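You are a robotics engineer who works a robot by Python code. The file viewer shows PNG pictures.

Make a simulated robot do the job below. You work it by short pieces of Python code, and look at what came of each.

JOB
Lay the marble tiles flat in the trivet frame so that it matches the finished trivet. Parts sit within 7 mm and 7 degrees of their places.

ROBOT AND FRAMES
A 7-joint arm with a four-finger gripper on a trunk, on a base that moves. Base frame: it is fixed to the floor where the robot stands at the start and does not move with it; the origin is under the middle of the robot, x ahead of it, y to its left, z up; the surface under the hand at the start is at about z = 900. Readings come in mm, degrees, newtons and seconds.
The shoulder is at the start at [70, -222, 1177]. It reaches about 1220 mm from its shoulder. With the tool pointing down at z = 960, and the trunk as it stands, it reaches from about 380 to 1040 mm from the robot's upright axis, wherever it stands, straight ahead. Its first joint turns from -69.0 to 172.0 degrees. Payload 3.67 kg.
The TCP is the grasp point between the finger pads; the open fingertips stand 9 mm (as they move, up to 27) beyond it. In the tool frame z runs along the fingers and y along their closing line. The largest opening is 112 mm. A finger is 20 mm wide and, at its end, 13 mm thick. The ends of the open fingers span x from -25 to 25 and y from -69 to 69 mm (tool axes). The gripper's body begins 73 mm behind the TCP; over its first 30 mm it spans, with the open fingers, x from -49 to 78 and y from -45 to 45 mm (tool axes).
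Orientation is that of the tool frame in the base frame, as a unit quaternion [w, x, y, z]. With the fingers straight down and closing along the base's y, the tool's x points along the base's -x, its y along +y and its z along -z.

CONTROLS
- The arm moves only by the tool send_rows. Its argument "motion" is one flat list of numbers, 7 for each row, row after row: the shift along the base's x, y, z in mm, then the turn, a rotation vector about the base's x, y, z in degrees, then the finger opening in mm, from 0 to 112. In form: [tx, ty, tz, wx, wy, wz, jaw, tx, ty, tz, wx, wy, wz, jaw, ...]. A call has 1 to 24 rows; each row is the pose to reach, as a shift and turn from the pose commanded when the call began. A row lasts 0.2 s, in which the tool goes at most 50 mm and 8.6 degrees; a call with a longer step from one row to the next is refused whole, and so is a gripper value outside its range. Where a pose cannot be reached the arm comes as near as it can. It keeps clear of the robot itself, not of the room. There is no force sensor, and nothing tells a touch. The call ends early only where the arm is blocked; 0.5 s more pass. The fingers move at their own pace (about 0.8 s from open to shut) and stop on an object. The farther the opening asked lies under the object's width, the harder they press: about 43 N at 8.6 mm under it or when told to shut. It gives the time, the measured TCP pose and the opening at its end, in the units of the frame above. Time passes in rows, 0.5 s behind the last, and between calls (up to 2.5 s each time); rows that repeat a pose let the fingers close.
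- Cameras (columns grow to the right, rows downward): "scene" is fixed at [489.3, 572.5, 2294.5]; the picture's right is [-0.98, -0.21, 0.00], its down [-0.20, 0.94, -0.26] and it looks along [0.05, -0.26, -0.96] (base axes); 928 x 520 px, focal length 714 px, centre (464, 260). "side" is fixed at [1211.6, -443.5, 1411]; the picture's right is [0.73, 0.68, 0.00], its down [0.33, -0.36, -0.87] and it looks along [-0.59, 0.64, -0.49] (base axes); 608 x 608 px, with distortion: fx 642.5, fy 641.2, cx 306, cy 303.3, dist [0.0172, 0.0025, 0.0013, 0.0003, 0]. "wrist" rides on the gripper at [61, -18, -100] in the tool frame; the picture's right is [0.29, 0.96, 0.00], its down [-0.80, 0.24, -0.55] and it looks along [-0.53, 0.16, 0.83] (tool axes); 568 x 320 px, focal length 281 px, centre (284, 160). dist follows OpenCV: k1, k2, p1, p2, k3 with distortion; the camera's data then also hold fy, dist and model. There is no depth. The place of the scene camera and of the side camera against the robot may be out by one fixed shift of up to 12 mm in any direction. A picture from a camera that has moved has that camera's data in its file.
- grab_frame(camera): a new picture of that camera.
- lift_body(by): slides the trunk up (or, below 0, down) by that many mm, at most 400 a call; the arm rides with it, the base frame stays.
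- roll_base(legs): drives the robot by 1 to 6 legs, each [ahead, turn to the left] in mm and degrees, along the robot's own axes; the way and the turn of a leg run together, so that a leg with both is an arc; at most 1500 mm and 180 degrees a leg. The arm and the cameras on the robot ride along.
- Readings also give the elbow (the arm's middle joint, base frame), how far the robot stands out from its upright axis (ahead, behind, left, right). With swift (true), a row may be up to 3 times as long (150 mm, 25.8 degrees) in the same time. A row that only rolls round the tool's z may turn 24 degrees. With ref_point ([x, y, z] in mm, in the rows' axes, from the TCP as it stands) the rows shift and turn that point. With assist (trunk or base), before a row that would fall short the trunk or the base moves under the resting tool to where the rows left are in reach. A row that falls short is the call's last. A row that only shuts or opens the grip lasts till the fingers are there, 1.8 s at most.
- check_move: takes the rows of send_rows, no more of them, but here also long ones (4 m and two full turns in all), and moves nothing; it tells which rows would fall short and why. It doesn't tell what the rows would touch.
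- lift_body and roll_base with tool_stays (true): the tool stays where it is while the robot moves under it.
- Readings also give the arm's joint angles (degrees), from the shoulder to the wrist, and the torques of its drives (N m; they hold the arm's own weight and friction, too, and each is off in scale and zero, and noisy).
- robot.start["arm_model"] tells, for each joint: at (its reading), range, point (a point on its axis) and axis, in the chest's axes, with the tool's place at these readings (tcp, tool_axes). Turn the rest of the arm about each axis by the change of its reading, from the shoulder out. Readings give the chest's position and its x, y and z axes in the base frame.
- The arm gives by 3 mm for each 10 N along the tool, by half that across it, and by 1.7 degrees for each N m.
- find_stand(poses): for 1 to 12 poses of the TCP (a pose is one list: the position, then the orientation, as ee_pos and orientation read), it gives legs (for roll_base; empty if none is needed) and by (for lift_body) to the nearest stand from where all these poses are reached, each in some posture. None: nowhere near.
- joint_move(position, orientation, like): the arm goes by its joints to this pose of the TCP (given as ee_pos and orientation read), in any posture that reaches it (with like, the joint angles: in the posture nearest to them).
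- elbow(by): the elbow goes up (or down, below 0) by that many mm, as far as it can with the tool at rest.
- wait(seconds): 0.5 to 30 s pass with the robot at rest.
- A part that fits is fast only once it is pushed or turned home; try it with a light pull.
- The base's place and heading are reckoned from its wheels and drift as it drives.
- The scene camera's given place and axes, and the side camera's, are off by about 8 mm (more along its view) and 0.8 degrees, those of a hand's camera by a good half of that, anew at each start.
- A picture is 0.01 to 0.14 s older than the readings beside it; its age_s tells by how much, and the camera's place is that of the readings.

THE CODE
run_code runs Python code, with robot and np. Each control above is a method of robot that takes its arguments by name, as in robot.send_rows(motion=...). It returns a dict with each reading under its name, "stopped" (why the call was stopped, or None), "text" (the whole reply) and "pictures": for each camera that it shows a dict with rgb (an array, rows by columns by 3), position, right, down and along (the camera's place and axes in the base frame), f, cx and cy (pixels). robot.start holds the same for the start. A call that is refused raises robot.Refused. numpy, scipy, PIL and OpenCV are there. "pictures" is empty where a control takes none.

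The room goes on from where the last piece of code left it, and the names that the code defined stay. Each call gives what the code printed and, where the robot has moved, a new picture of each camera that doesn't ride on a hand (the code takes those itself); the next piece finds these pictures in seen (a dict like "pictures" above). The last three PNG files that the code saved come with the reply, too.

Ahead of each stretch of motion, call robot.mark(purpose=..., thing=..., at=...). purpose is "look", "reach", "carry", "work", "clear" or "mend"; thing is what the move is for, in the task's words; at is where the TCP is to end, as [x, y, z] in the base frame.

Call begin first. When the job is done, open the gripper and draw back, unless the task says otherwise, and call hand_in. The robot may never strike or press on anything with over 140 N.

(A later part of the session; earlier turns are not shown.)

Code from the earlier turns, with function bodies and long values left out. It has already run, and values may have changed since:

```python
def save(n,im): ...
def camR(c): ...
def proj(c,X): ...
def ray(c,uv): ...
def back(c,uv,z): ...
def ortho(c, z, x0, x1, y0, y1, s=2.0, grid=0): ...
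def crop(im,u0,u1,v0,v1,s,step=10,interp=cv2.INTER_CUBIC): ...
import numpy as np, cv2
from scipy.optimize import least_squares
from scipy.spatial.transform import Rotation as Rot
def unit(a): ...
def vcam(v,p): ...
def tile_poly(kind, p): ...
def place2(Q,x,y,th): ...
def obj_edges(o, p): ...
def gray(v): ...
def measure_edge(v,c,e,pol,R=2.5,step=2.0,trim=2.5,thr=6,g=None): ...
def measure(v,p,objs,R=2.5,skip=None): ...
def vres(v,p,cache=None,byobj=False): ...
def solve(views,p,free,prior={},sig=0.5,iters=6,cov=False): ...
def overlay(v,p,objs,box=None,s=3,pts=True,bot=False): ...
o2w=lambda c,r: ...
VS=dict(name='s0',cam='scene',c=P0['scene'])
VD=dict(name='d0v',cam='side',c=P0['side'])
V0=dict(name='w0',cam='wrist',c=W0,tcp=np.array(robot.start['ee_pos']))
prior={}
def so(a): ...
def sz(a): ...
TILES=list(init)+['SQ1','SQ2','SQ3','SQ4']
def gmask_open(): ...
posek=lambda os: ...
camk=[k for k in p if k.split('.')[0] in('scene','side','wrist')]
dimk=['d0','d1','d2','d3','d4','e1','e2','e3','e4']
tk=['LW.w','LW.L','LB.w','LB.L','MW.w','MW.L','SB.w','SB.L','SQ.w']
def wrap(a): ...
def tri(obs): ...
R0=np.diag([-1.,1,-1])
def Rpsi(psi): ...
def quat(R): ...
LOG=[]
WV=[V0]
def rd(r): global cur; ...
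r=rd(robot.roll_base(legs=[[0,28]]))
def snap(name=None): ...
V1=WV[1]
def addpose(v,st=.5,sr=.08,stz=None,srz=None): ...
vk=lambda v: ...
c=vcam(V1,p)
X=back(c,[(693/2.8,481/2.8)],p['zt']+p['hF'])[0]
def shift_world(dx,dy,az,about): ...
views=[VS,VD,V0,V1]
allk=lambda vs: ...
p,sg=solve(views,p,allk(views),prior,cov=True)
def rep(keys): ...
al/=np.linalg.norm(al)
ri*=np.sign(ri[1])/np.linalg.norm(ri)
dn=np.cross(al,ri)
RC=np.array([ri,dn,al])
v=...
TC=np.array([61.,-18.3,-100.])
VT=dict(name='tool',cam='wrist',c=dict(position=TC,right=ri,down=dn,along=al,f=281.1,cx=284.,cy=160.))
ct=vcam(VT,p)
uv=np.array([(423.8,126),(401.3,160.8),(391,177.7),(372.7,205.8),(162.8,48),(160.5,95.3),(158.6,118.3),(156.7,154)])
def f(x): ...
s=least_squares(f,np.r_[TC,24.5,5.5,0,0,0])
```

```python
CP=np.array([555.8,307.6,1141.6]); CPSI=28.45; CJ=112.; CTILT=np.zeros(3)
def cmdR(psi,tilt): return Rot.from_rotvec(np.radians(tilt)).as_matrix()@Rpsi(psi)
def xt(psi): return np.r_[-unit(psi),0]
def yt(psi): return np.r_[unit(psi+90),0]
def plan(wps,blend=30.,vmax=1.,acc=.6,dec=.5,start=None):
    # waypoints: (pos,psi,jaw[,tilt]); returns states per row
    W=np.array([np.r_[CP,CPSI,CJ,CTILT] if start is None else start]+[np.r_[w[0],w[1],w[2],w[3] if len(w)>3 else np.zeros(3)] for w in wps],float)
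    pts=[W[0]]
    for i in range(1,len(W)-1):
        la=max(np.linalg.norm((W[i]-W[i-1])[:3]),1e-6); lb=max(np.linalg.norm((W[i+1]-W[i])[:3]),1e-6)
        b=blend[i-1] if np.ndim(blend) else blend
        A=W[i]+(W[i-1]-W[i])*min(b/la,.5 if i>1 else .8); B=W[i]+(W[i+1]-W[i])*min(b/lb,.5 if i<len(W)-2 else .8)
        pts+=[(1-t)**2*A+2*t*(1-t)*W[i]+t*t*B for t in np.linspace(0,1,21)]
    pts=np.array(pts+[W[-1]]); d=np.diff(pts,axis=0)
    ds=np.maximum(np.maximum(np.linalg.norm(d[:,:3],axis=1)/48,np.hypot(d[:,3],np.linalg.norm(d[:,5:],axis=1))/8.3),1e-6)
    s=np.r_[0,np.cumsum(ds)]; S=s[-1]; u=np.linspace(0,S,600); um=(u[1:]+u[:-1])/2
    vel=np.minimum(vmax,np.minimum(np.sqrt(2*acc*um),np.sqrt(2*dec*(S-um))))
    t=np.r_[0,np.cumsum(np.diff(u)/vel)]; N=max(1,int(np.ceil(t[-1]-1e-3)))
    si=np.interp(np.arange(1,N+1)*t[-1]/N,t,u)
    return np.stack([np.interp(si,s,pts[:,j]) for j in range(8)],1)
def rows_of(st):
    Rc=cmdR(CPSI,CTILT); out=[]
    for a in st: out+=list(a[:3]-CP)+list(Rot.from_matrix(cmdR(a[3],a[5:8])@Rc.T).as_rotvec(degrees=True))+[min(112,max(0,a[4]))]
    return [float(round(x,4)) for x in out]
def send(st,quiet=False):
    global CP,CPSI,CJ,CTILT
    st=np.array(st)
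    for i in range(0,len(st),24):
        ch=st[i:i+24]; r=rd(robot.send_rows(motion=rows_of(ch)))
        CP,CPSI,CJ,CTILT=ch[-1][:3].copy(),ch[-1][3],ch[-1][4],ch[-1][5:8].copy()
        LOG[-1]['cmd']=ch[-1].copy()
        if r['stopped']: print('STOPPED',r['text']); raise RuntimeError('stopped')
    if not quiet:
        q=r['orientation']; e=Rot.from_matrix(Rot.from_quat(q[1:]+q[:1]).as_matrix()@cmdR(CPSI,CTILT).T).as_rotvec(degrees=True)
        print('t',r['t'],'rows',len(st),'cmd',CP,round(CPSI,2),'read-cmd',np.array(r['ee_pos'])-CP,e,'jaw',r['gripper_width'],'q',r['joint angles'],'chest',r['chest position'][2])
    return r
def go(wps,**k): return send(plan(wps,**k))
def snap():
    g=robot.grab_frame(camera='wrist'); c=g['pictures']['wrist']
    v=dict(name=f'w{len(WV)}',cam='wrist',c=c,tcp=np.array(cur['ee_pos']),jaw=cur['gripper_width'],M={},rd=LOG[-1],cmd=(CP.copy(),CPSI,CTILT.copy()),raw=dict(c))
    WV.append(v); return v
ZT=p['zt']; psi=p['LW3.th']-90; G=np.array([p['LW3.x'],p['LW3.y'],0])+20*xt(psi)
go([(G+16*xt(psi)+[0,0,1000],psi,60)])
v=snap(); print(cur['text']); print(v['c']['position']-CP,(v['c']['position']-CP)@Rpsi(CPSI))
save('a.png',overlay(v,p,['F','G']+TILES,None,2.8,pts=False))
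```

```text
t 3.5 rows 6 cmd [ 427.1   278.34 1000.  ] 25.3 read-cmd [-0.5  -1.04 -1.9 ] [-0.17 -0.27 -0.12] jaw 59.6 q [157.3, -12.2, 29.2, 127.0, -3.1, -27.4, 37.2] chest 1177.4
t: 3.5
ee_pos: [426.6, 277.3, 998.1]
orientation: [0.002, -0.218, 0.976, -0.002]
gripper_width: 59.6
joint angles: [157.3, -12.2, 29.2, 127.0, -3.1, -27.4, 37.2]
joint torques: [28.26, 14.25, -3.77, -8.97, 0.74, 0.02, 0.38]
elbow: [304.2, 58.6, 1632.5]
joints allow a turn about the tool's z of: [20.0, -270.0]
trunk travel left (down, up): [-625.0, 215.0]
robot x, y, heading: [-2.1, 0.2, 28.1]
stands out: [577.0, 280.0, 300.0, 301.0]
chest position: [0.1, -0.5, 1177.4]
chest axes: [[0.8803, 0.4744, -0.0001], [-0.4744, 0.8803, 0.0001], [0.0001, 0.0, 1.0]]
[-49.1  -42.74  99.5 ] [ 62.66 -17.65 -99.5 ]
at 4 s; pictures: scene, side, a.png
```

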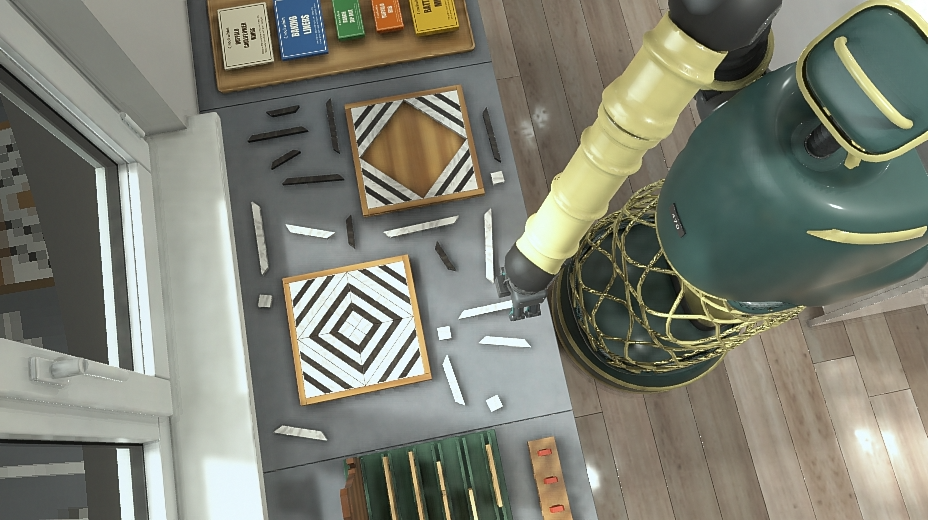

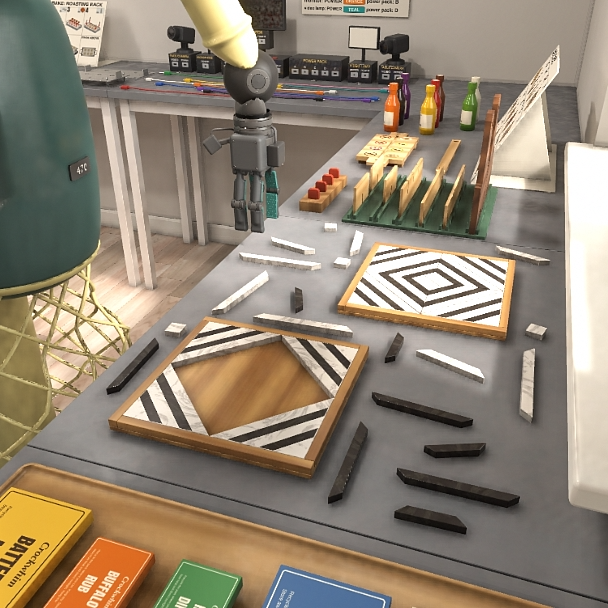

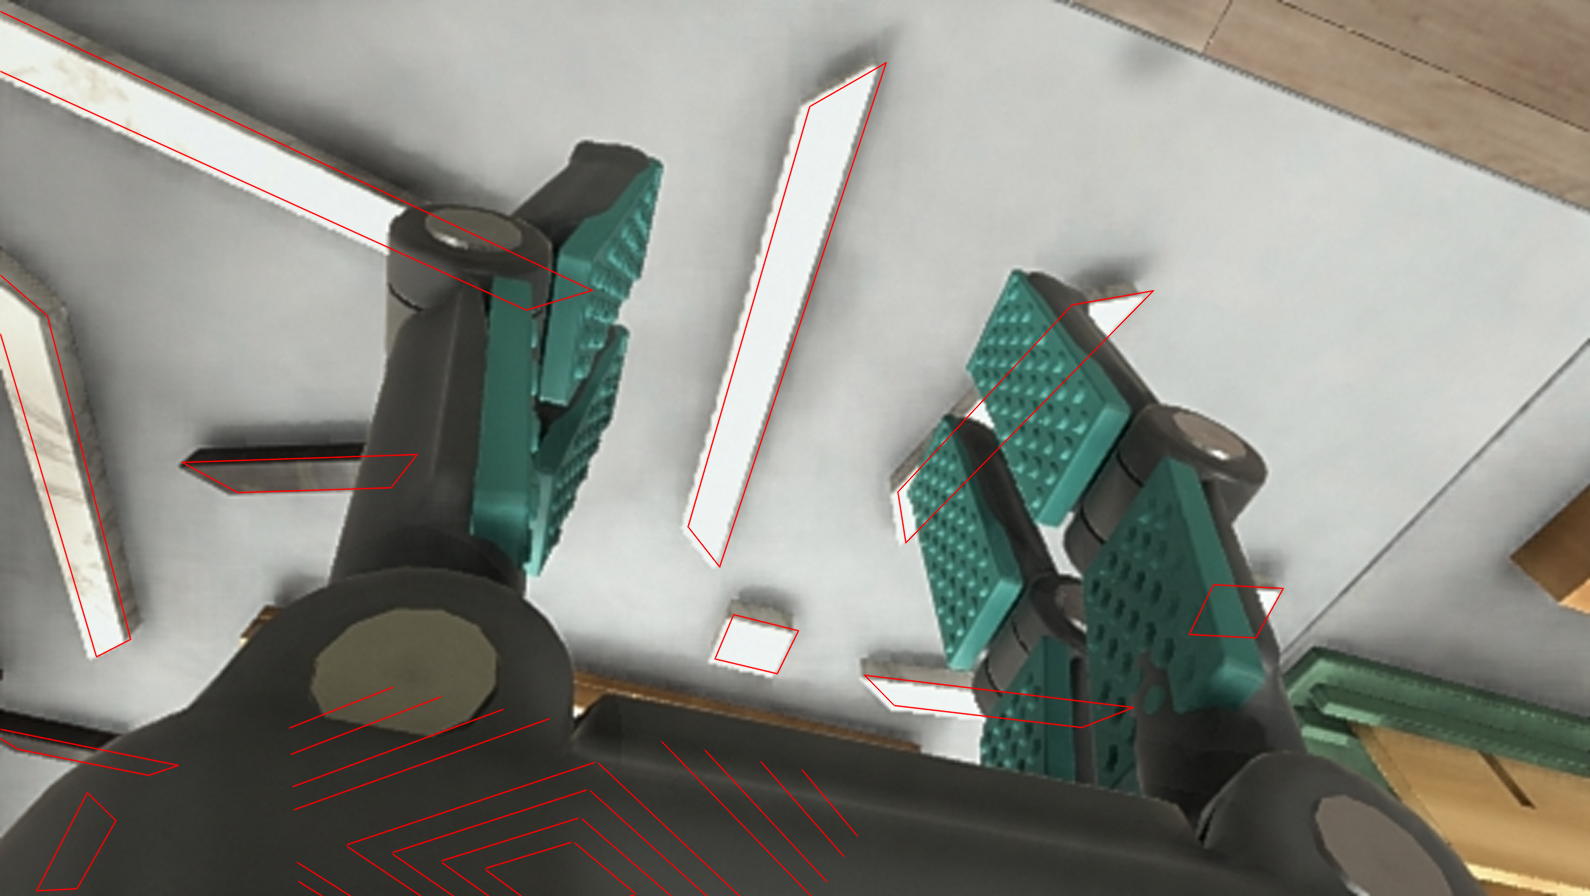

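```python
def ztip(w): return -31+np.sqrt(58**2-(w/2-14)**2)
BODY=np.zeros((320,568),np.uint8)
cv2.fillPoly(BODY,[np.array([(0,300),(35,265),(68,250),(100,218),(125,204),(160,201),(190,212),(205,235),(207,255),(215,246),(420,285),(432,280),(445,268),(470,268),(500,288),(525,320),(0,320)],np.int32)],1)
def gmask(w,extra=None,grow=4):
    m=BODY.copy(); ct=vcam(VT,p); zt_=ztip(w); h=w/2
    for sgn in(1,-1):
        for x0,x1 in((5,25),(-25,-5)):
            for poly,e in(([(h,zt_),(h+13,zt_-3),(h+16,zt_-40),(h,zt_-40)],0),([(h+3,zt_-36),(h+20,zt_-34),(h+25,zt_-46),(h+20,zt_-56),(h+3,zt_-54)],1.5),([(h-1,zt_-46),(h+22,zt_-50),(38,-72),(14,-62)],0.5)):
                X=np.array([(x,sgn*y,z) for x in(x0-e,x1+e) for y,z in poly])
                cv2.fillConvexPoly(m,cv2.convexHull(np.round(proj(ct,X)).astype(np.int32)),1)
    if extra is not None: cv2.fillConvexPoly(m,cv2.convexHull(np.round(proj(ct,extra)).astype(np.int32)),1)
    return cv2.dilate(m,np.ones((2*grow+1,2*grow+1),np.uint8))>0
def showmask(v,im,s):
    cn,_=cv2.findContours(v['mask'].astype(np.uint8),cv2.RETR_LIST,cv2.CHAIN_APPROX_SIMPLE)
    return cv2.polylines(im,[(c*s).astype(np.int32) for c in cn],True,(255,255,0),1)
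V2=WV[2]; V2['mask']=gmask(V2['jaw']); addpose(V2,.6,.15)
near=['LW1','LW2','LW3','SB2','SQ2','MW3','MW4','SQ3']
for R in(4,2):
    measure(V2,p,near,R); p=solve([V2],p,vk(V2),{})
views=[VS,VD,V0,V1,V2]
measure(V2,p,near,1.5)
p,sg=solve(views,p,allk(views),prior,cov=True)
print([ (len(vres(v,p)),float(round(np.std(vres(v,p)),2))) for v in views]); rep(camk+posek(['F','G','LW3'])+dimk+tk+['zt','hF','t']+vk(V1)+vk(V2))
print(vcam(VT,p)['position'])
save('a.png',showmask(V2,overlay(V2,p,near,None,2.8),2.8))
save('b.png',crop(V2['c']['rgb'],190,400,40,200,7))
```

```text
[(1709, 0.15), (2166, 0.18), (1341, 0.18), (1139, 0.14), (497, 0.16)]
{'scene.tx': (4.75, 3.24), 'scene.rx': (-0.24, 0.06), 'scene.ty': (6.39, 2.97), 'scene.ry': (0.6, 0.09), 'scene.tz': (8.18, 4.29), 'scene.rz': (-0.72, 0.19), 'scene.b': (0.18, 0.02), 'side.tx': (-0.65, 4.34), 'side.rx': (-0.27, 0.01), 'side.ty': (2.92, 2.54), 'side.ry': (-0.16, 0.17), 'side.tz': (9.51, 4.03), 'side.rz': (0.05, 0.1), 'side.b': (0.12, 0.02), 'wrist.tx': (-0.99, 2.63), 'wrist.rx': (0.16, 0.06), 'wrist.ty': (0.63, 2.52), 'wrist.ry': (-0.05, 0.12), 'wrist.tz': (-2.08, 2.37), 'wrist.rz': (-0.3, 0.17), 'wrist.b': (0.19, 0.03), 'F.x': (697.98, 2.87), 'F.y': (5.4, 2.86), 'F.th': (-20.85, 0.2), 'G.x': (715.51, 2.75), 'G.y': (395.06, 2.76), 'G.th': (-20.48, 0.2), 'LW3.x': (459.35, 2.65), 'LW3.y': (292.04, 2.64), 'LW3.th': (115.54, 0.2), 'd0': (80.36, 0.26), 'd1': (94.76, 0.31), 'd2': (106.63, 0.34), 'd3': (122.26, 0.39), 'd4': (134.06, 0.43), 'e1': (65.58, 0.22), 'e2': (52.16, 0.18), 'e3': (37.51, 0.14), 'e4': (24.11, 0.12), 'LW.w': (13.59, 0.08), 'LW.L': (157.21, 0.59), 'LB.w': (12.09, 0.14), 'LB.L': (128.67, 0.67), 'MW.w': (14.65, 0.13), 'MW.L': (103.11, 0.48), 'SB.w': (11.84, 0.14), 'SB.L': (72.01, 0.5), 'SQ.w': (23.67, 0.16), 'zt':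 (899.79, 2.43), 'hF': (17.47, 0.13), 't': (9.25, 0.13), 'w1.dx': (0.23, 0.43), 'w1.dy': (-0.42, 0.43), 'w1.dz': (0.16, 0.34), 'w1.ax': (-0.05, 0.06), 'w1.ay': (-0.03, 0.06), 'w1.az': (0.01, 0.07), 'w2.dx': (-0.3, 0.48), 'w2.dy': (0.57, 0.49), 'w2.dz': (-0.35, 0.46), 'w2.ax': (-0.07, 0.08), 'w2.ay': (-0.04, 0.08), 'w2.az': (0.0, 0.08)}
[  61.31  -19.43 -102.08]
at 4 s; pictures: a.png, b.png
```

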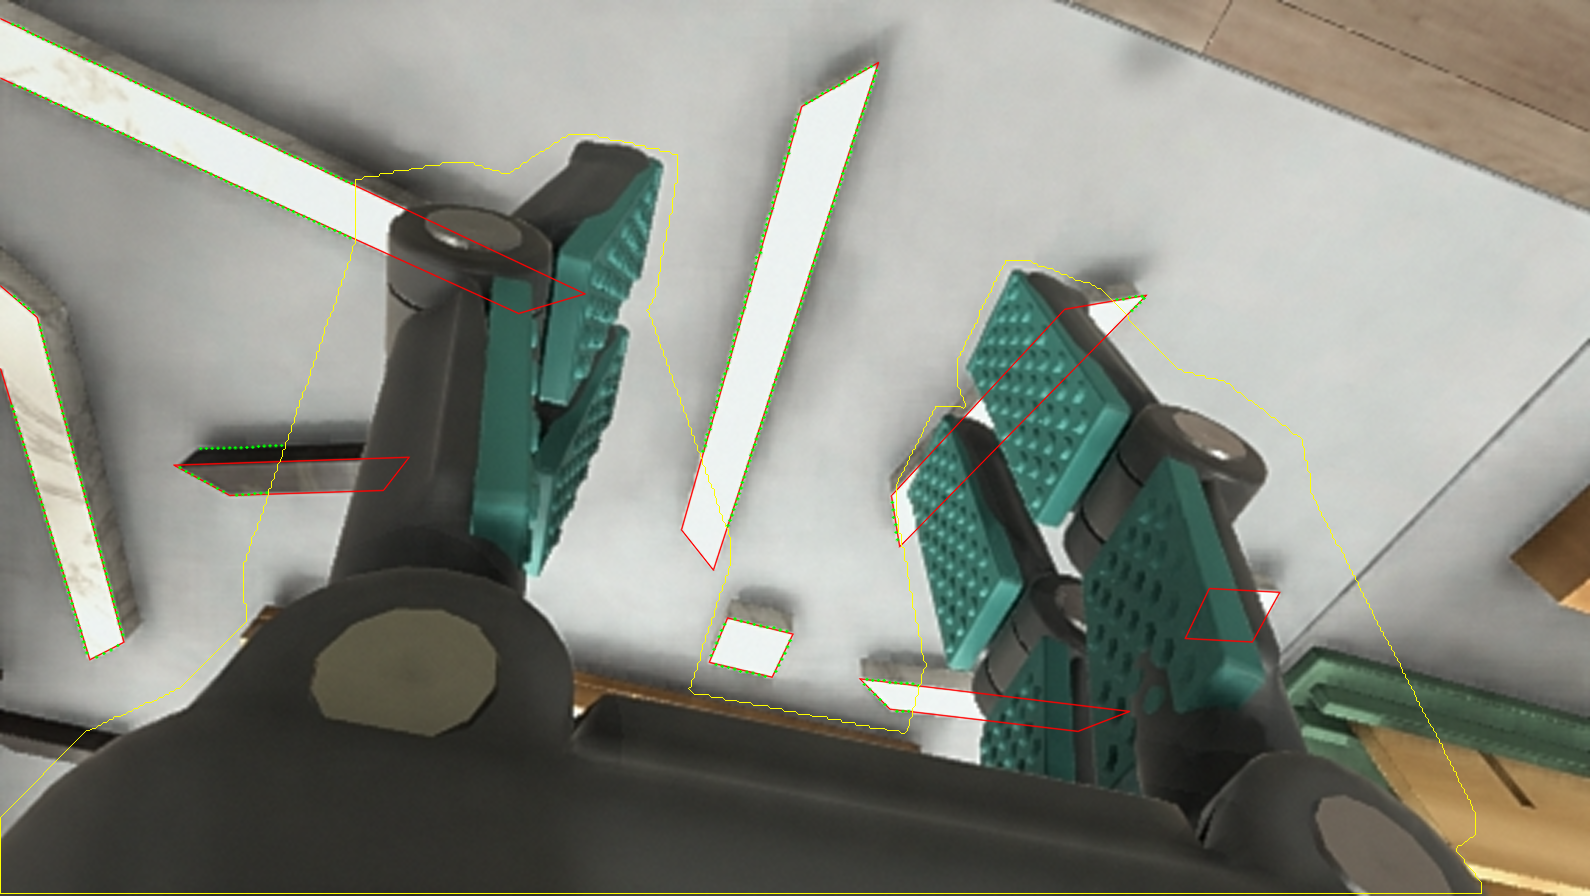

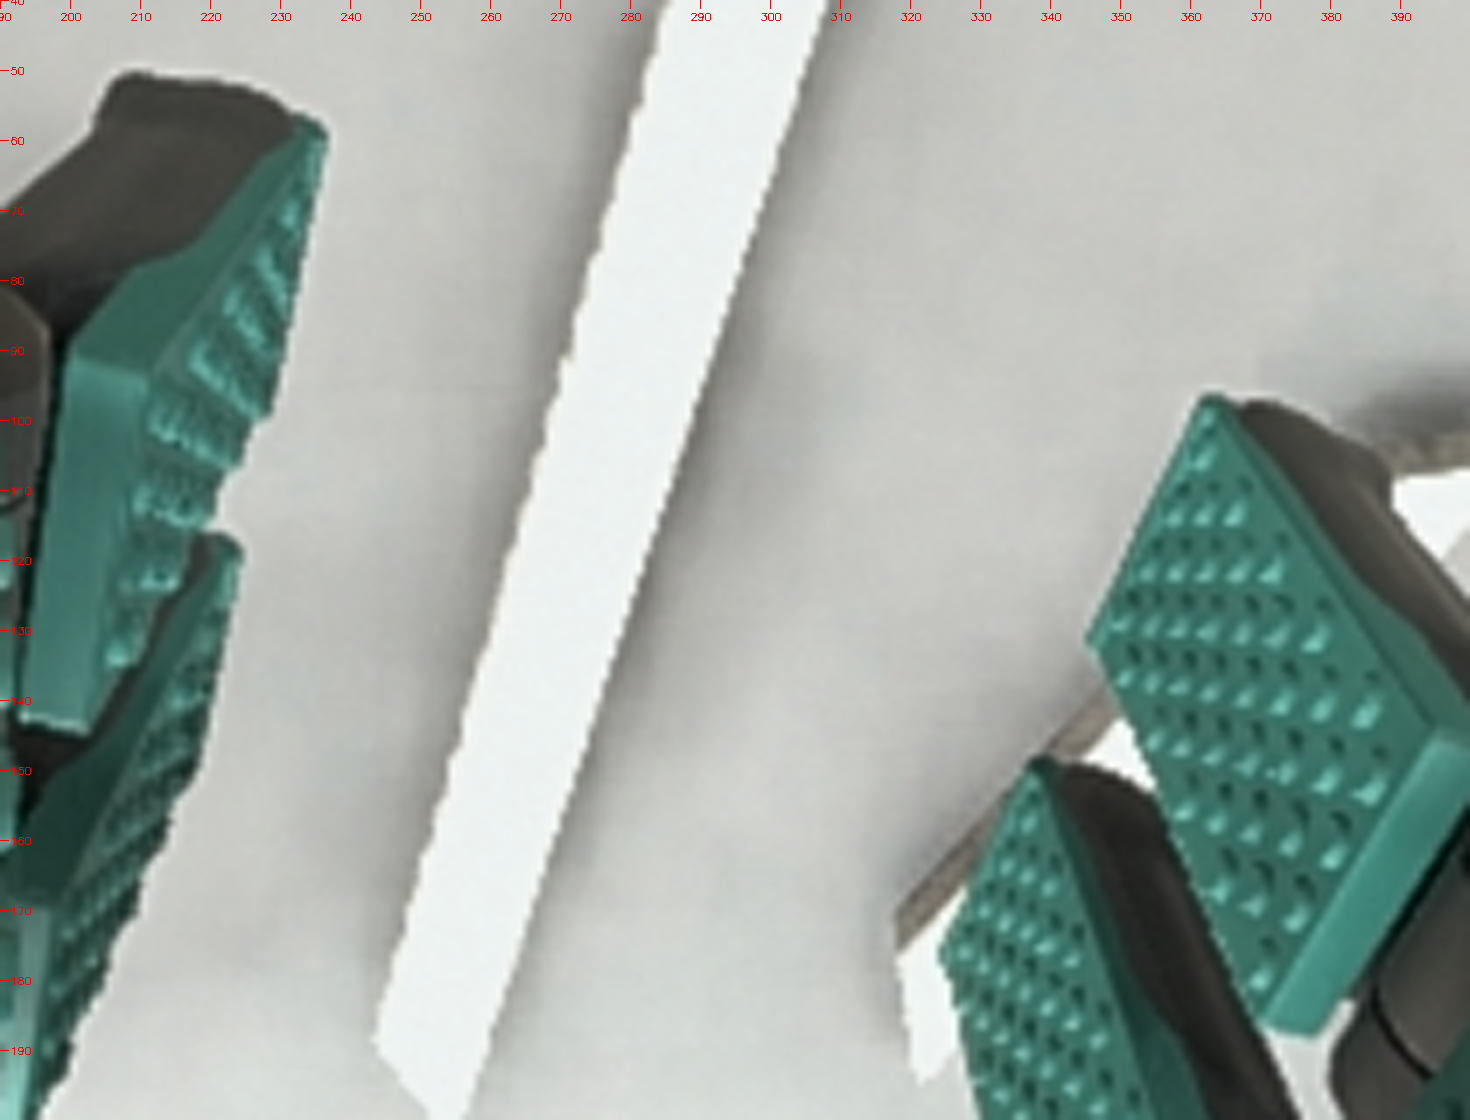

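```python
FO=[(111.8,uv),(59.6,np.array([(361.8,96.3),(345,131.3),(337.5,148.3),(324,175.5),(236.8,58.7),(228.7,99),(224.7,118.5),(218.5,149.5)]))]
def fitfing(FO):
    def f(x):
        q=dict(p); q.update(zip(['wrist.tx','wrist.ty','wrist.tz','wrist.rx','wrist.ry','wrist.rz'],x[:6])); c=vcam(VT,q)
        xs=np.array([x[6],x[7],-x[7],-x[6]]); r=[(x[3:6]-[p['wrist.rx'],p['wrist.ry'],p['wrist.rz']])/[.06,.12,.17],[(x[6]+x[7]-30)/.2]]
        for i,(w,u) in enumerate(FO):
            h=w/2+x[8]; X=np.c_[np.r_[xs,xs],[h]*4+[-h]*4,[9. if i==0 else x[8+i]]*8]
            d=(proj(c,X)-u).ravel()/.3; r.append(np.nan_to_num(d))
        return np.concatenate(r)
    s=least_squares(f,np.r_[np.zeros(6),24.5,5.5,0,[25.]*(len(FO)-1)]); sd_=np.sqrt(np.diag(np.linalg.inv(s.jac.T@s.jac)))
    q=dict(p); q.update(zip(['wrist.tx','wrist.ty','wrist.tz','wrist.rx','wrist.ry','wrist.rz'],s.x[:6]))
    print(s.x,'\n',sd_,np.std(s.fun),vcam(VT,q)['position']); return s.x
x=fitfing(FO)
```

```text
[-0.78  2.06 -2.44  0.15 -0.07 -0.09 24.68  5.31  0.36 25.09] 
 [0.28 0.15 0.35 0.06 0.11 0.05 0.08 0.05 0.13 0.18] 0.8704541910288034 [  60.42  -18.94 -103.17]
at 4 s; pictures: none, as the robot has not moved
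```

```python
for k,a,s_ in zip(['wrist.tx','wrist.ty','wrist.tz','wrist.rx','wrist.ry','wrist.rz'],x[:6],[.05,.05,.05,.1,.2,.07]): p[k]=float(a); prior[k]=(float(a),s_)
p,sg=solve(views,p,allk(views),prior,cov=True); rep(camk[-7:]+posek(['F','G','LW3'])+['d0','zt','hF','t']+tk)
ct=vcam(VT,p)
def backx(uv,x): d=ray(ct,uv); return ct['position']+d*((x-ct['position'][0])/d[:,0])[:,None]
print('knuckle centres/outer',backx([(169,82),(139,82),(196,92),(432,158),(452,168)],26),'\nbase joint',backx([(145,240),(470,305)],28),'\nprox pad',backx([(190,100),(188,180),(169,188),(419,165),(437,240)],24))
def toolpose(v,q=None):
    q=q or p; c=vcam(v,q); ct=vcam(VT,q); R=c['R'].T@ct['R']; return c['position']-R@ct['position'],R
def terr(v):
    P,R=toolpose(v); cp,cpsi,tl=v['cmd']; return P-cp,Rot.from_matrix(R@cmdR(cpsi,tl).T).as_rotvec(degrees=True)
print(terr(V2))
def ztip(w): return -27+np.sqrt(54**2-(w/2-15.8)**2)
psi=p['LW3.th']-90; G=np.array([p['LW3.x'],p['LW3.y'],p['zt']+p['t']-4.2+26.2])+20*xt(psi); e,er=terr(V2); print(G)
go([(G-e+[0,0,13],psi-er[2],26)])
v=snap()
save('a.png',overlay(v,p,near,None,2.8,pts=False)); save('b.png',crop(v['c']['rgb'],200,400,0,200,7))
```

```text
{'wrist.tx': (-0.78, 0.05), 'wrist.rx': (0.16, 0.05), 'wrist.ty': (2.06, 0.05), 'wrist.ry': (-0.15, 0.07), 'wrist.tz': (-2.44, 0.05), 'wrist.rz': (-0.13, 0.07), 'wrist.b': (0.19, 0.03), 'F.x': (697.74, 0.99), 'F.y': (5.47, 0.98), 'F.th': (-21.04, 0.11), 'G.x': (716.55, 0.97), 'G.y': (395.06, 0.77), 'G.th': (-20.67, 0.11), 'LW3.x': (460.05, 0.46), 'LW3.y': (292.87, 0.45), 'LW3.th': (115.36, 0.12), 'd0': (80.35, 0.26), 'zt': (900.87, 1.04), 'hF': (17.47, 0.13), 't': (9.25, 0.13), 'LW.w': (13.59, 0.08), 'LW.L': (157.22, 0.58), 'LB.w': (12.09, 0.14), 'LB.L': (128.66, 0.67), 'MW.w': (14.65, 0.13), 'MW.L':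 (103.12, 0.48), 'SB.w': (11.84, 0.14), 'SB.L': (72.01, 0.49), 'SQ.w': (23.67, 0.16)}
knuckle centres/outer [[ 26.   -43.49 -23.23]
 [ 26.   -49.55 -28.66]
 [ 26.   -35.31 -24.92]
 [ 26.    42.24 -25.1 ]
 [ 26.    47.95 -28.48]] 
base joint [[ 28.   -27.9  -78.76]
 [ 28.    20.66 -79.24]] 
prox pad [[ 24.   -36.24 -26.9 ]
 [ 24.   -27.12 -60.84]
 [ 24.   -29.54 -64.11]
 [ 24.    37.02 -28.61]
 [ 24.    26.49 -61.79]]
(array([-1.52,  0.48, -0.62]), array([-0.17, -0.4 , -0.02]))
[441.97 284.31 932.12]
t 4.6 rows 3 cmd [443.49 283.82 945.74] 25.38 read-cmd [0.11 0.08 0.06] [-0.17 -0.27 -0.09] jaw 25.7 q [150.5, -13.8, 26.9, 125.4, -6.5, -22.5, 39.0] chest 1177.7
at 5 s; pictures: scene, side, a.png, b.png
```

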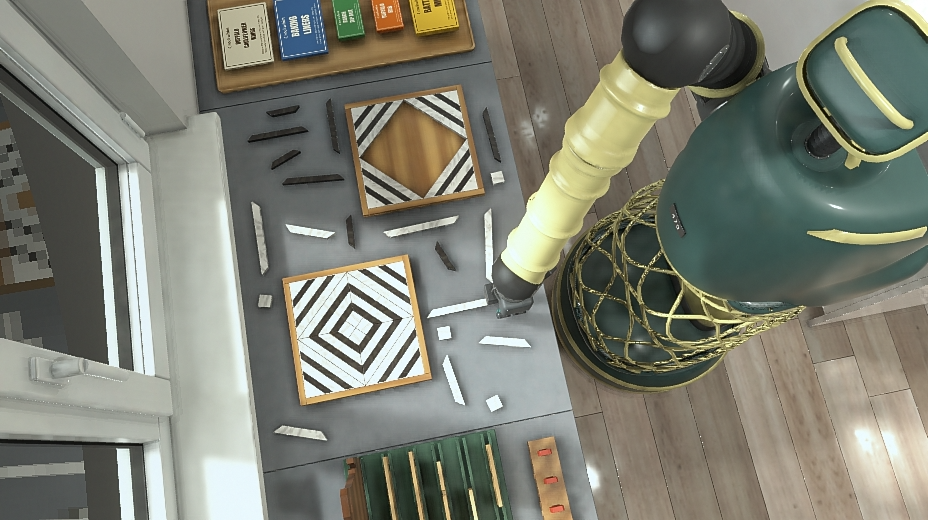

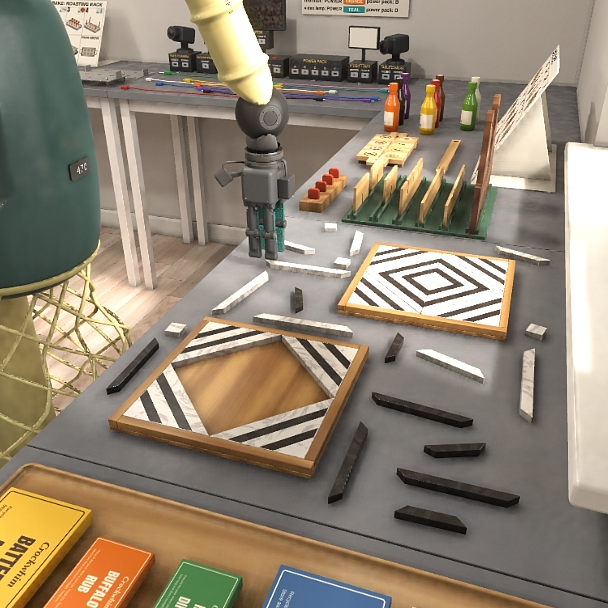

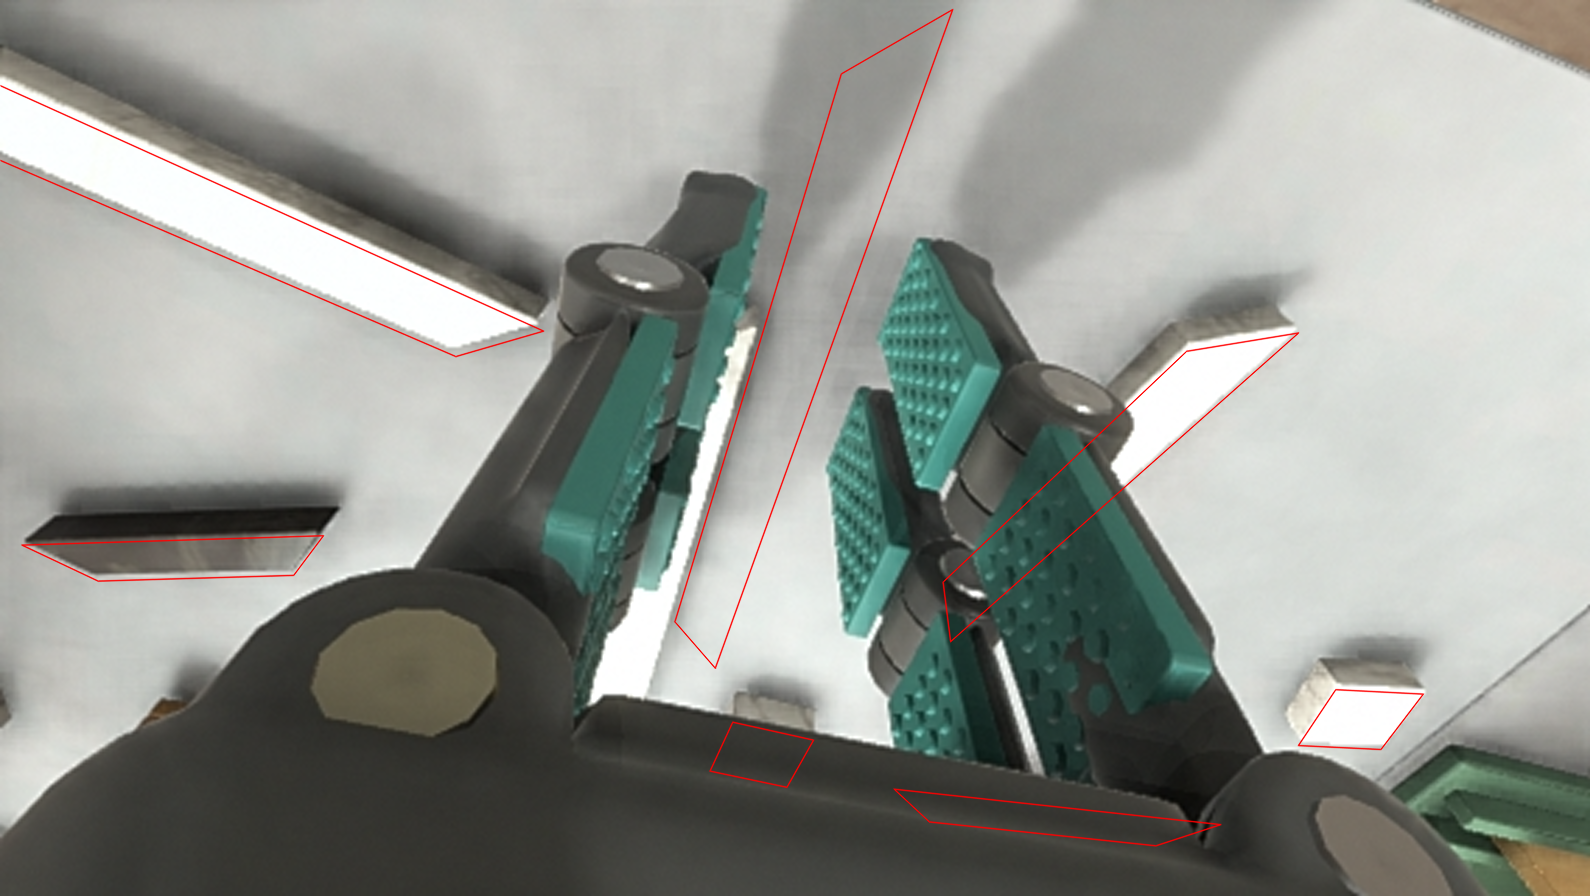

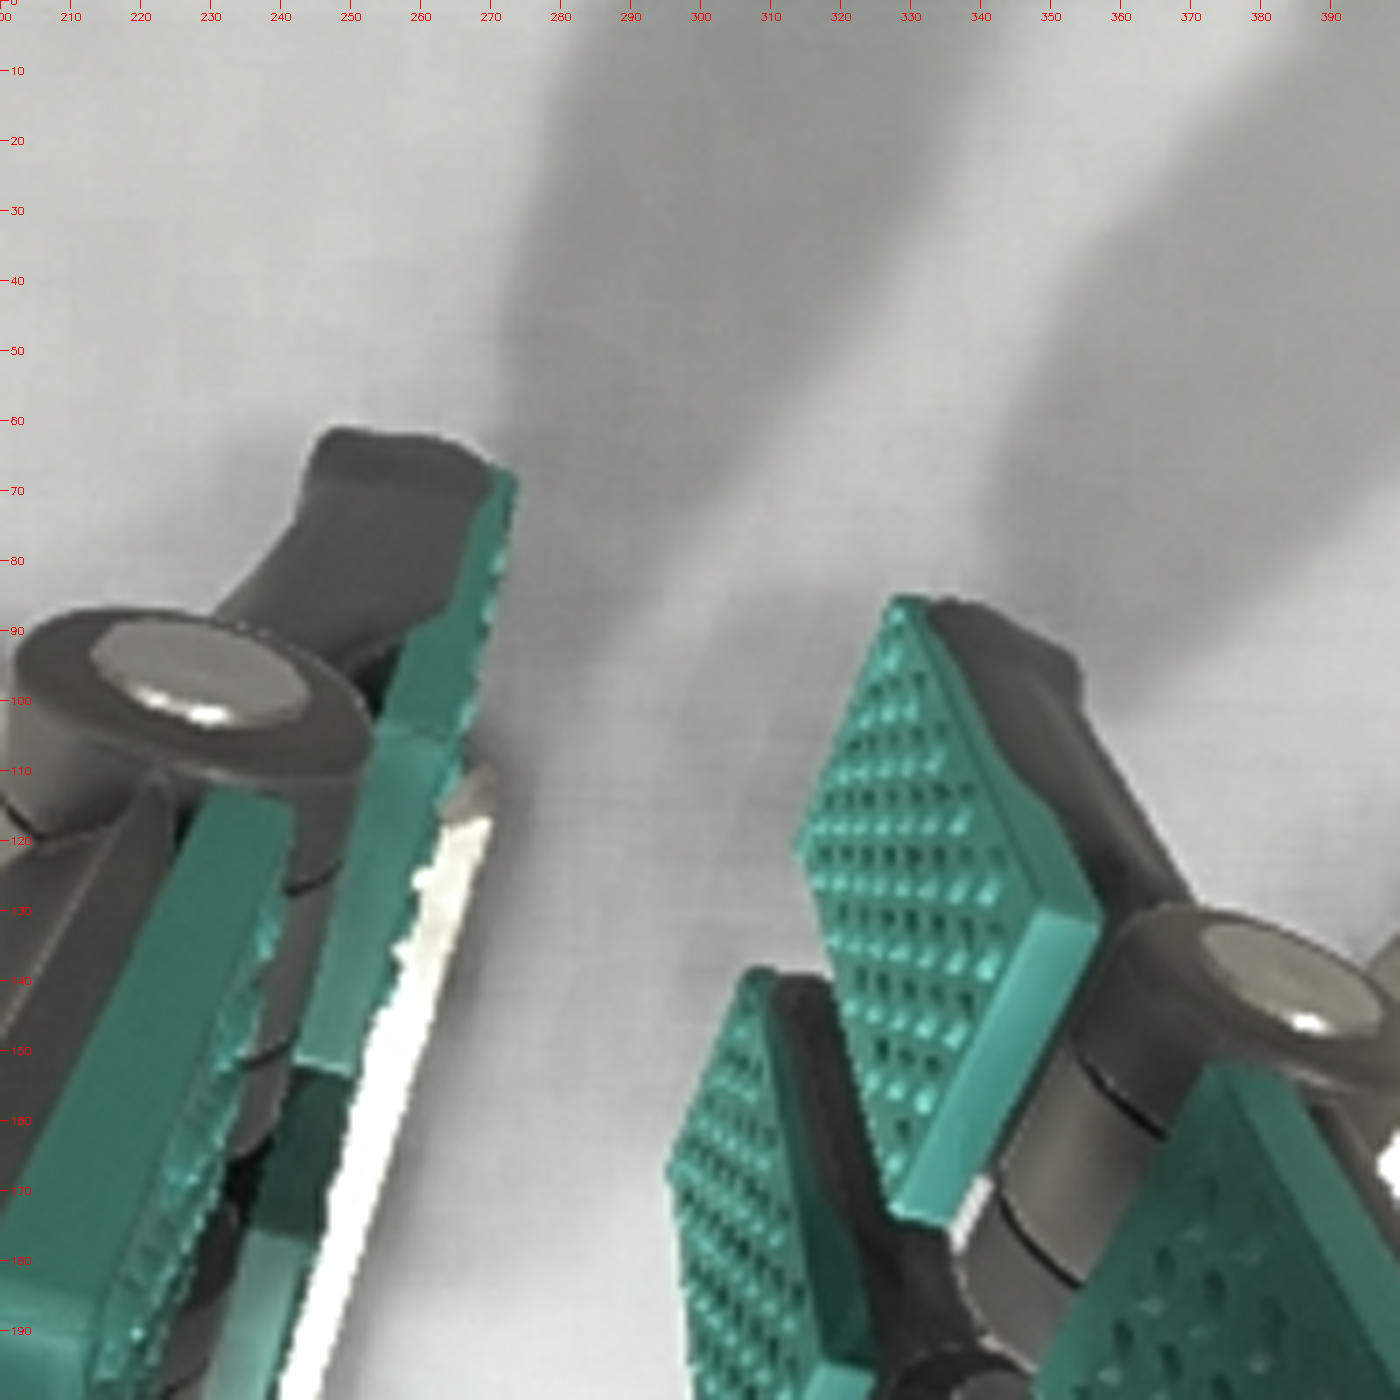

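```python
def fixview(cam,name,pic=None):
    base={'scene':VS,'side':VD}[cam]; c=dict(base['c']); c['rgb']=(pic or seen[cam])['rgb']
    return dict(name=name,cam=cam,c=c,M={})
def gmask(w,extra=None,grow=4):
    m=BODY.copy(); ct=vcam(VT,p); zt_=ztip(w); h=w/2
    for sgn in(1,-1):
        for x0,x1 in((5,25),(-25,-5)):
            for poly,e in(([(h,zt_),(h+13,zt_-1),(h+14,zt_-8),(h+15,zt_-40),(h,zt_-39)],0),([(h+13+9.5*np.cos(a),zt_-48+9.5*np.sin(a)) for a in np.arange(0,6.28,.5)],1.5),([(h+6,zt_-52),(h+20,zt_-52),(36,-78),(17,-76)],0.5),([(h+5,zt_-53),((h+5)*.3+17*.7-1,-64),(24,-64)],0)):
                X=np.array([(x,sgn*y,z) for x in(x0-e,x1+e) for y,z in poly])
                cv2.fillConvexPoly(m,cv2.convexHull(np.round(proj(ct,X)).astype(np.int32)),1)
    if extra is not None: cv2.fillConvexPoly(m,cv2.convexHull(np.round(proj(ct,extra)).astype(np.int32)),1)
    return cv2.dilate(m,np.ones((2*grow+1,2*grow+1),np.uint8))>0
V3=WV[3]; V3['mask']=gmask(V3['jaw']); addpose(V3,.6,.15)
S1=fixview('scene','s1'); D1=fixview('side','dd1')
save('a.png',overlay(S1,p,['F','G']+TILES,(220,570,70,460),3.6,pts=False))
save('b.png',overlay(D1,p,['F','G']+TILES,(150,420,180,360),5.5,pts=False))
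print(back(vcam(S1,p),[(427.5,316.5)],p['zt']+p['t']), back(vcam(V3,p),[(270,116.5)],p['zt']+p['t']), obj_edges('LW3',p)[0][0])
```

```text
[[587.63 341.29 910.12]] [[447.15 277.46 910.12]] [[528.17 332.68 910.12]
 [386.1  265.34 910.12]]
at 5 s; pictures: a.png, b.png
```

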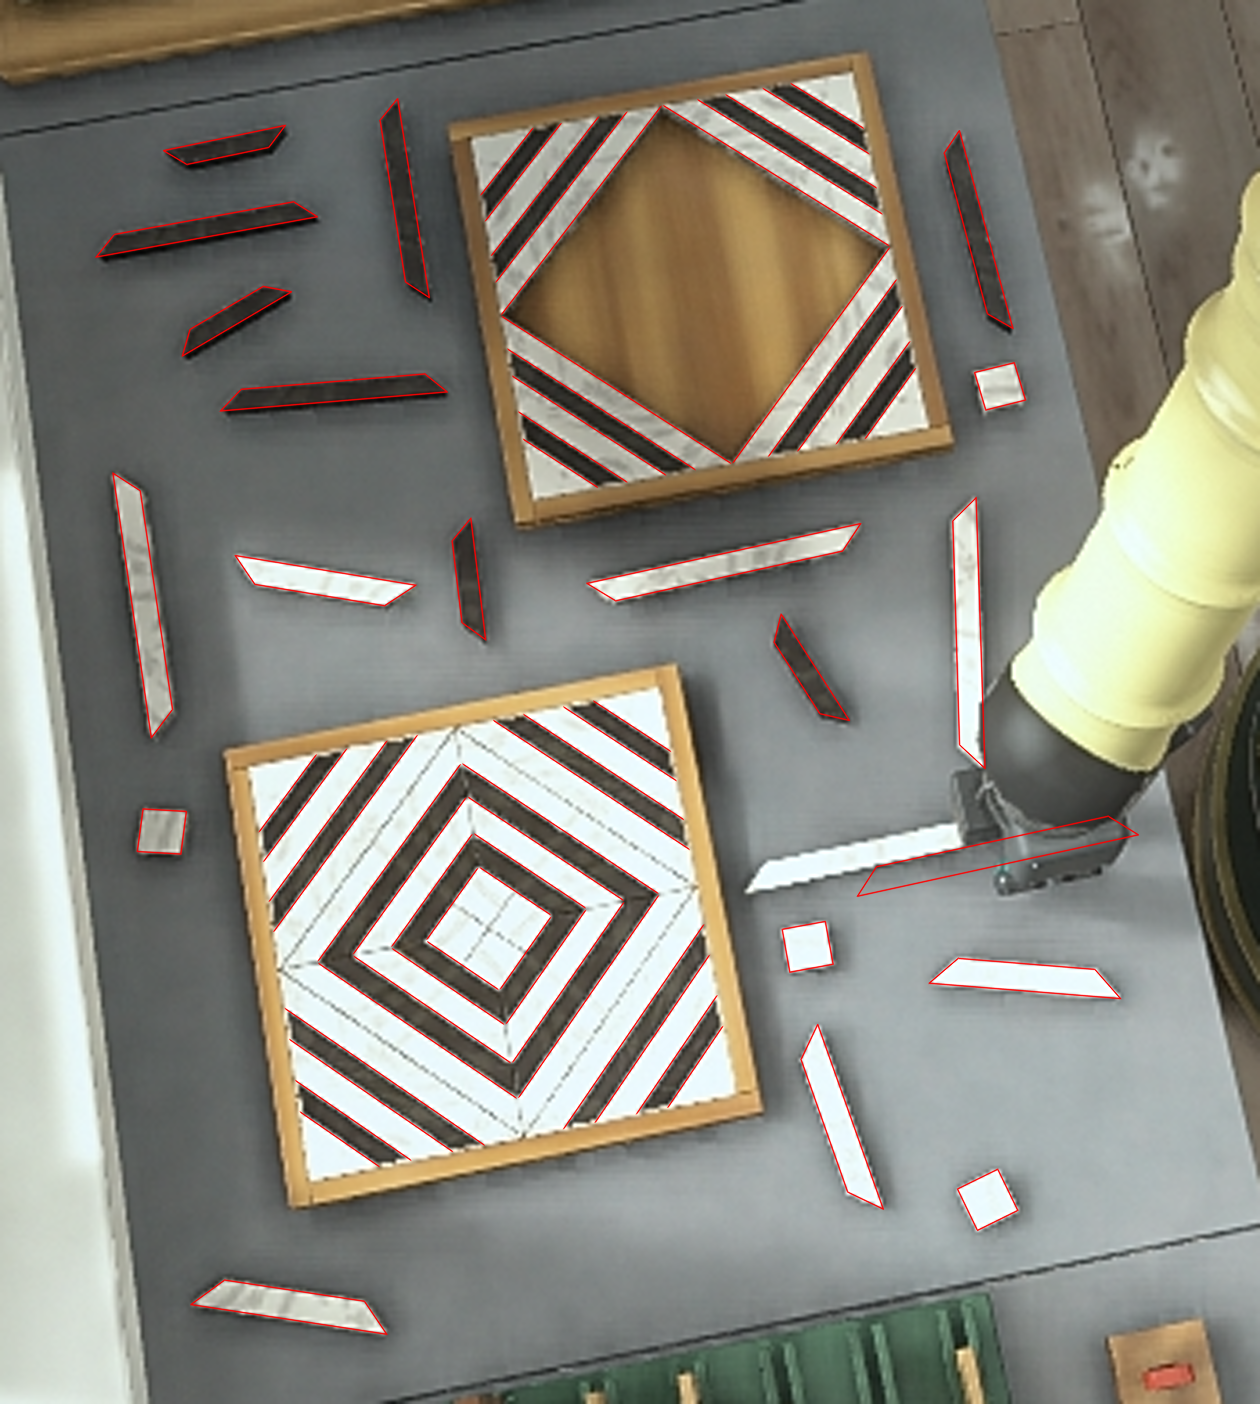

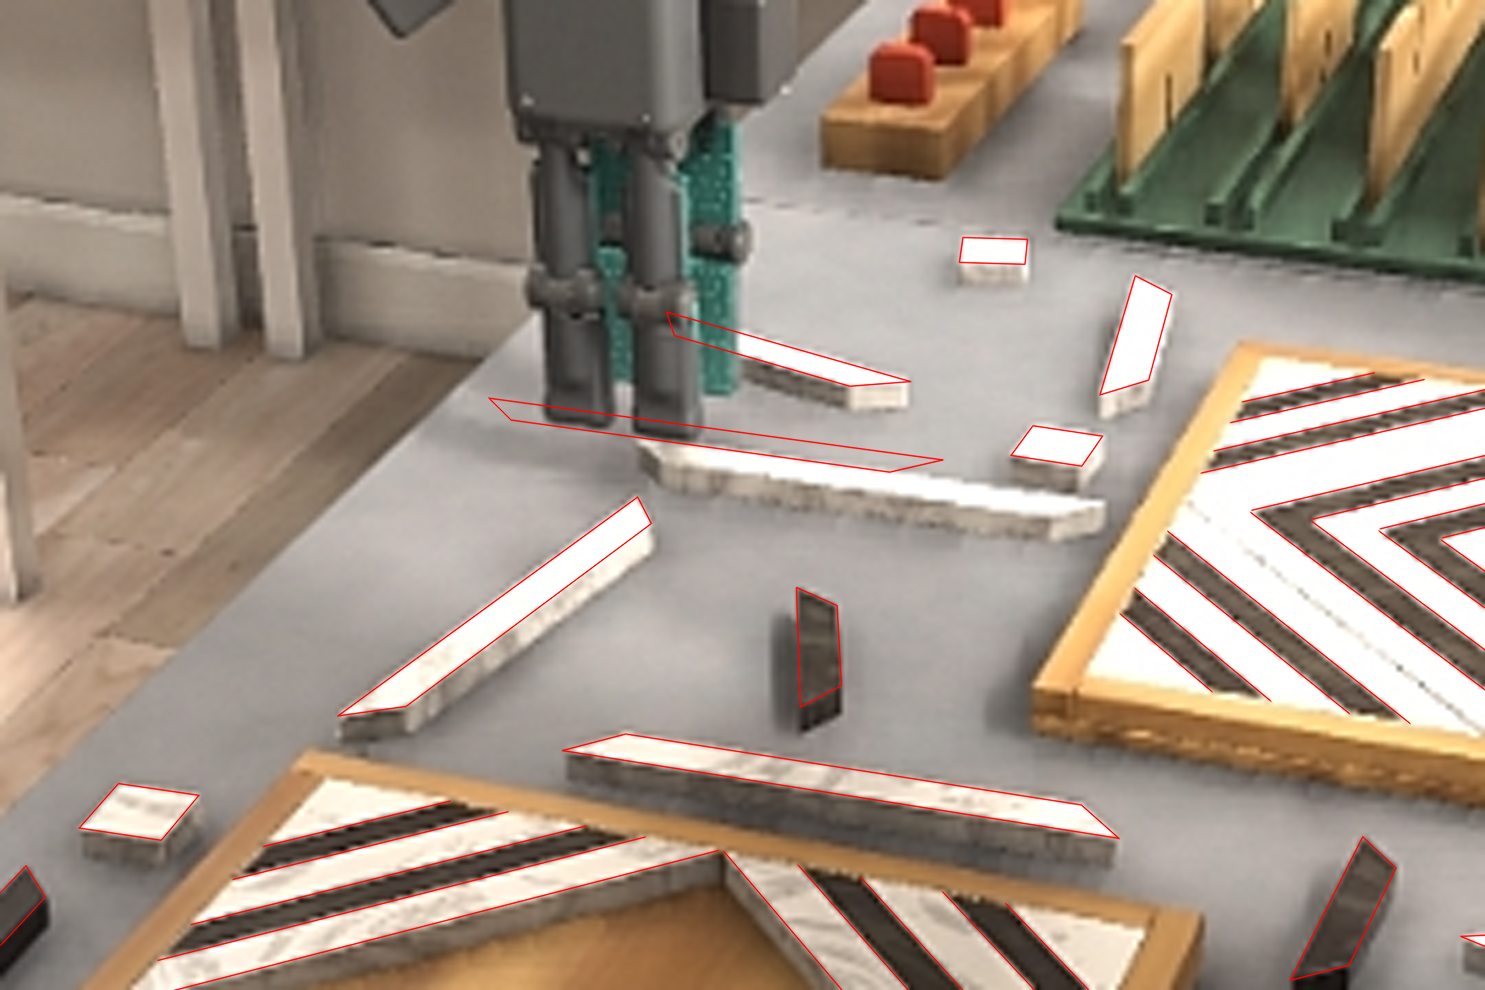

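```python
def newobj(o,x,y,th): p[o+'.x'],p[o+'.y'],p[o+'.th']=float(x),float(y),float(th)
a,b=np.array([587.63,341.29]),np.array([447.15,277.46]); th=np.degrees(np.arctan2(*(a-b)[::-1]))+90
o='LW3@t1'; newobj(o,*((a+b)/2-unit(th)*6.8),th)
m=np.zeros((520,928),bool); m[230:322,484:560]=True; S1['mask']=m
for R in(2,1.5):
    measure(S1,p,[o],R); measure(D1,p,[o],R); p=solve([S1,D1],p,posek([o]))
near=['LW2','SB2','MW4','SQ3']
for R in(4,2):
    measure(V3,p,near,R); p=solve([V3],p,vk(V3),prior)
measure(V3,p,near+[o],1.5)
views=[VS,VD,V0,V1,V2,V3,S1,D1]
p,sg=solve(views,p,allk(views)+posek([o]),prior,cov=True)
print([ (len(vres(v,p)),float(round(np.std(vres(v,p)),2))) for v in views]); rep(camk[-7:]+posek(['F','G',o])+['d0','zt','hF','t']+tk+vk(V3))
print(terr(V2),terr(V3))
FO.append((25.7,np.array([(327.7,85.3),(313.2,121.7),(306.7,138.5),(295,166.5),(274,68.3)]+[(np.nan,np.nan)]*3)))
x=fitfing(FO)
save('a.png',showmask(V3,overlay(V3,p,near+[o],None,2.8),2.8))
psi=p[o+'.th']-90; G=np.array([p[o+'.x'],p[o+'.y'],p['zt']+p['t']-4.2+26.2])+20*xt(psi); e,er=terr(V3); print(G,psi)
robot.mark(purpose='mend',thing='long white marble tile',at=[float(a) for a in G])
go([((CP+G)/2+[0,0,12],psi-er[2],26),(G-e+[0,0,12],psi-er[2],26)])
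v=snap(); save('b.png',overlay(v,p,near+[o,'SQ2','LW1'],None,2.8,pts=False))
```

```text
[(1709, 0.15), (2166, 0.18), (1341, 0.18), (1139, 0.14), (497, 0.16), (362, 0.14), (51, 0.16), (73, 0.18)]
{'wrist.tx': (-0.78, 0.05), 'wrist.rx': (0.17, 0.05), 'wrist.ty': (2.06, 0.05), 'wrist.ry': (-0.13, 0.07), 'wrist.tz': (-2.44, 0.05), 'wrist.rz': (-0.13, 0.06), 'wrist.b': (0.19, 0.03), 'F.x': (697.75, 0.87), 'F.y': (4.9, 0.83), 'F.th': (-21.02, 0.1), 'G.x': (716.44, 0.83), 'G.y': (395.1, 0.69), 'G.th': (-20.65, 0.11), 'LW3@t1.x': (519.37, 90.6), 'LW3@t1.y': (304.96, 42.32), 'LW3@t1.th': (115.04, 0.23), 'd0': (80.47, 0.21), 'zt': (900.35, 0.77), 'hF': (17.49, 0.12), 't': (9.28, 0.13), 'LW.w': (13.65, 0.06), 'LW.L': (157.46, 0.49), 'LB.w': (12.09, 0.13), 'LB.L': (128.82, 0.62), 'MW.w': (14.72, 0.11), 'MW.L': (103.31, 0.4), 'SB.w': (11.8, 0.13), 'SB.L': (72.22, 0.37), 'SQ.w': (23.74, 0.15), 'w3.dx': (0.89, 0.36), 'w3.dy': (0.63, 0.36), 'w3.dz': (0.01, 0.43), 'w3.ax': (-0.02, 0.08), 'w3.ay': (0.07, 0.08), 'w3.az': (0.0, 0.07)}
(array([-2.03,  0.2 , -0.79]), array([-0.18, -0.4 , -0.03])) (array([-1.92,  0.45,  0.53]), array([-0.17, -0.25, -0.08]))
[-0.64  2.08 -2.27  0.15 -0.11 -0.1  24.64  5.27  0.29 25.04 26.87] 
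 [0.27 0.14 0.24 0.06 0.1  0.05 0.07 0.05 0.08 0.17 0.22] 0.9284802756632765 [  60.36  -18.78 -103.04]
[501.25 296.49 931.63] 25.03663046838392
t 5.7 rows 4 cmd [503.17 296.04 943.1 ] 25.11 read-cmd [ 1.23 -0.24 -1.3 ] [-0.2  -0.16  0.18] jaw 25.7 q [146.6, -11.6, 22.8, 119.4, -8.1, -25.8, 35.7] chest 1177.7
at 6 s; pictures: scene, side, a.png, b.png
```

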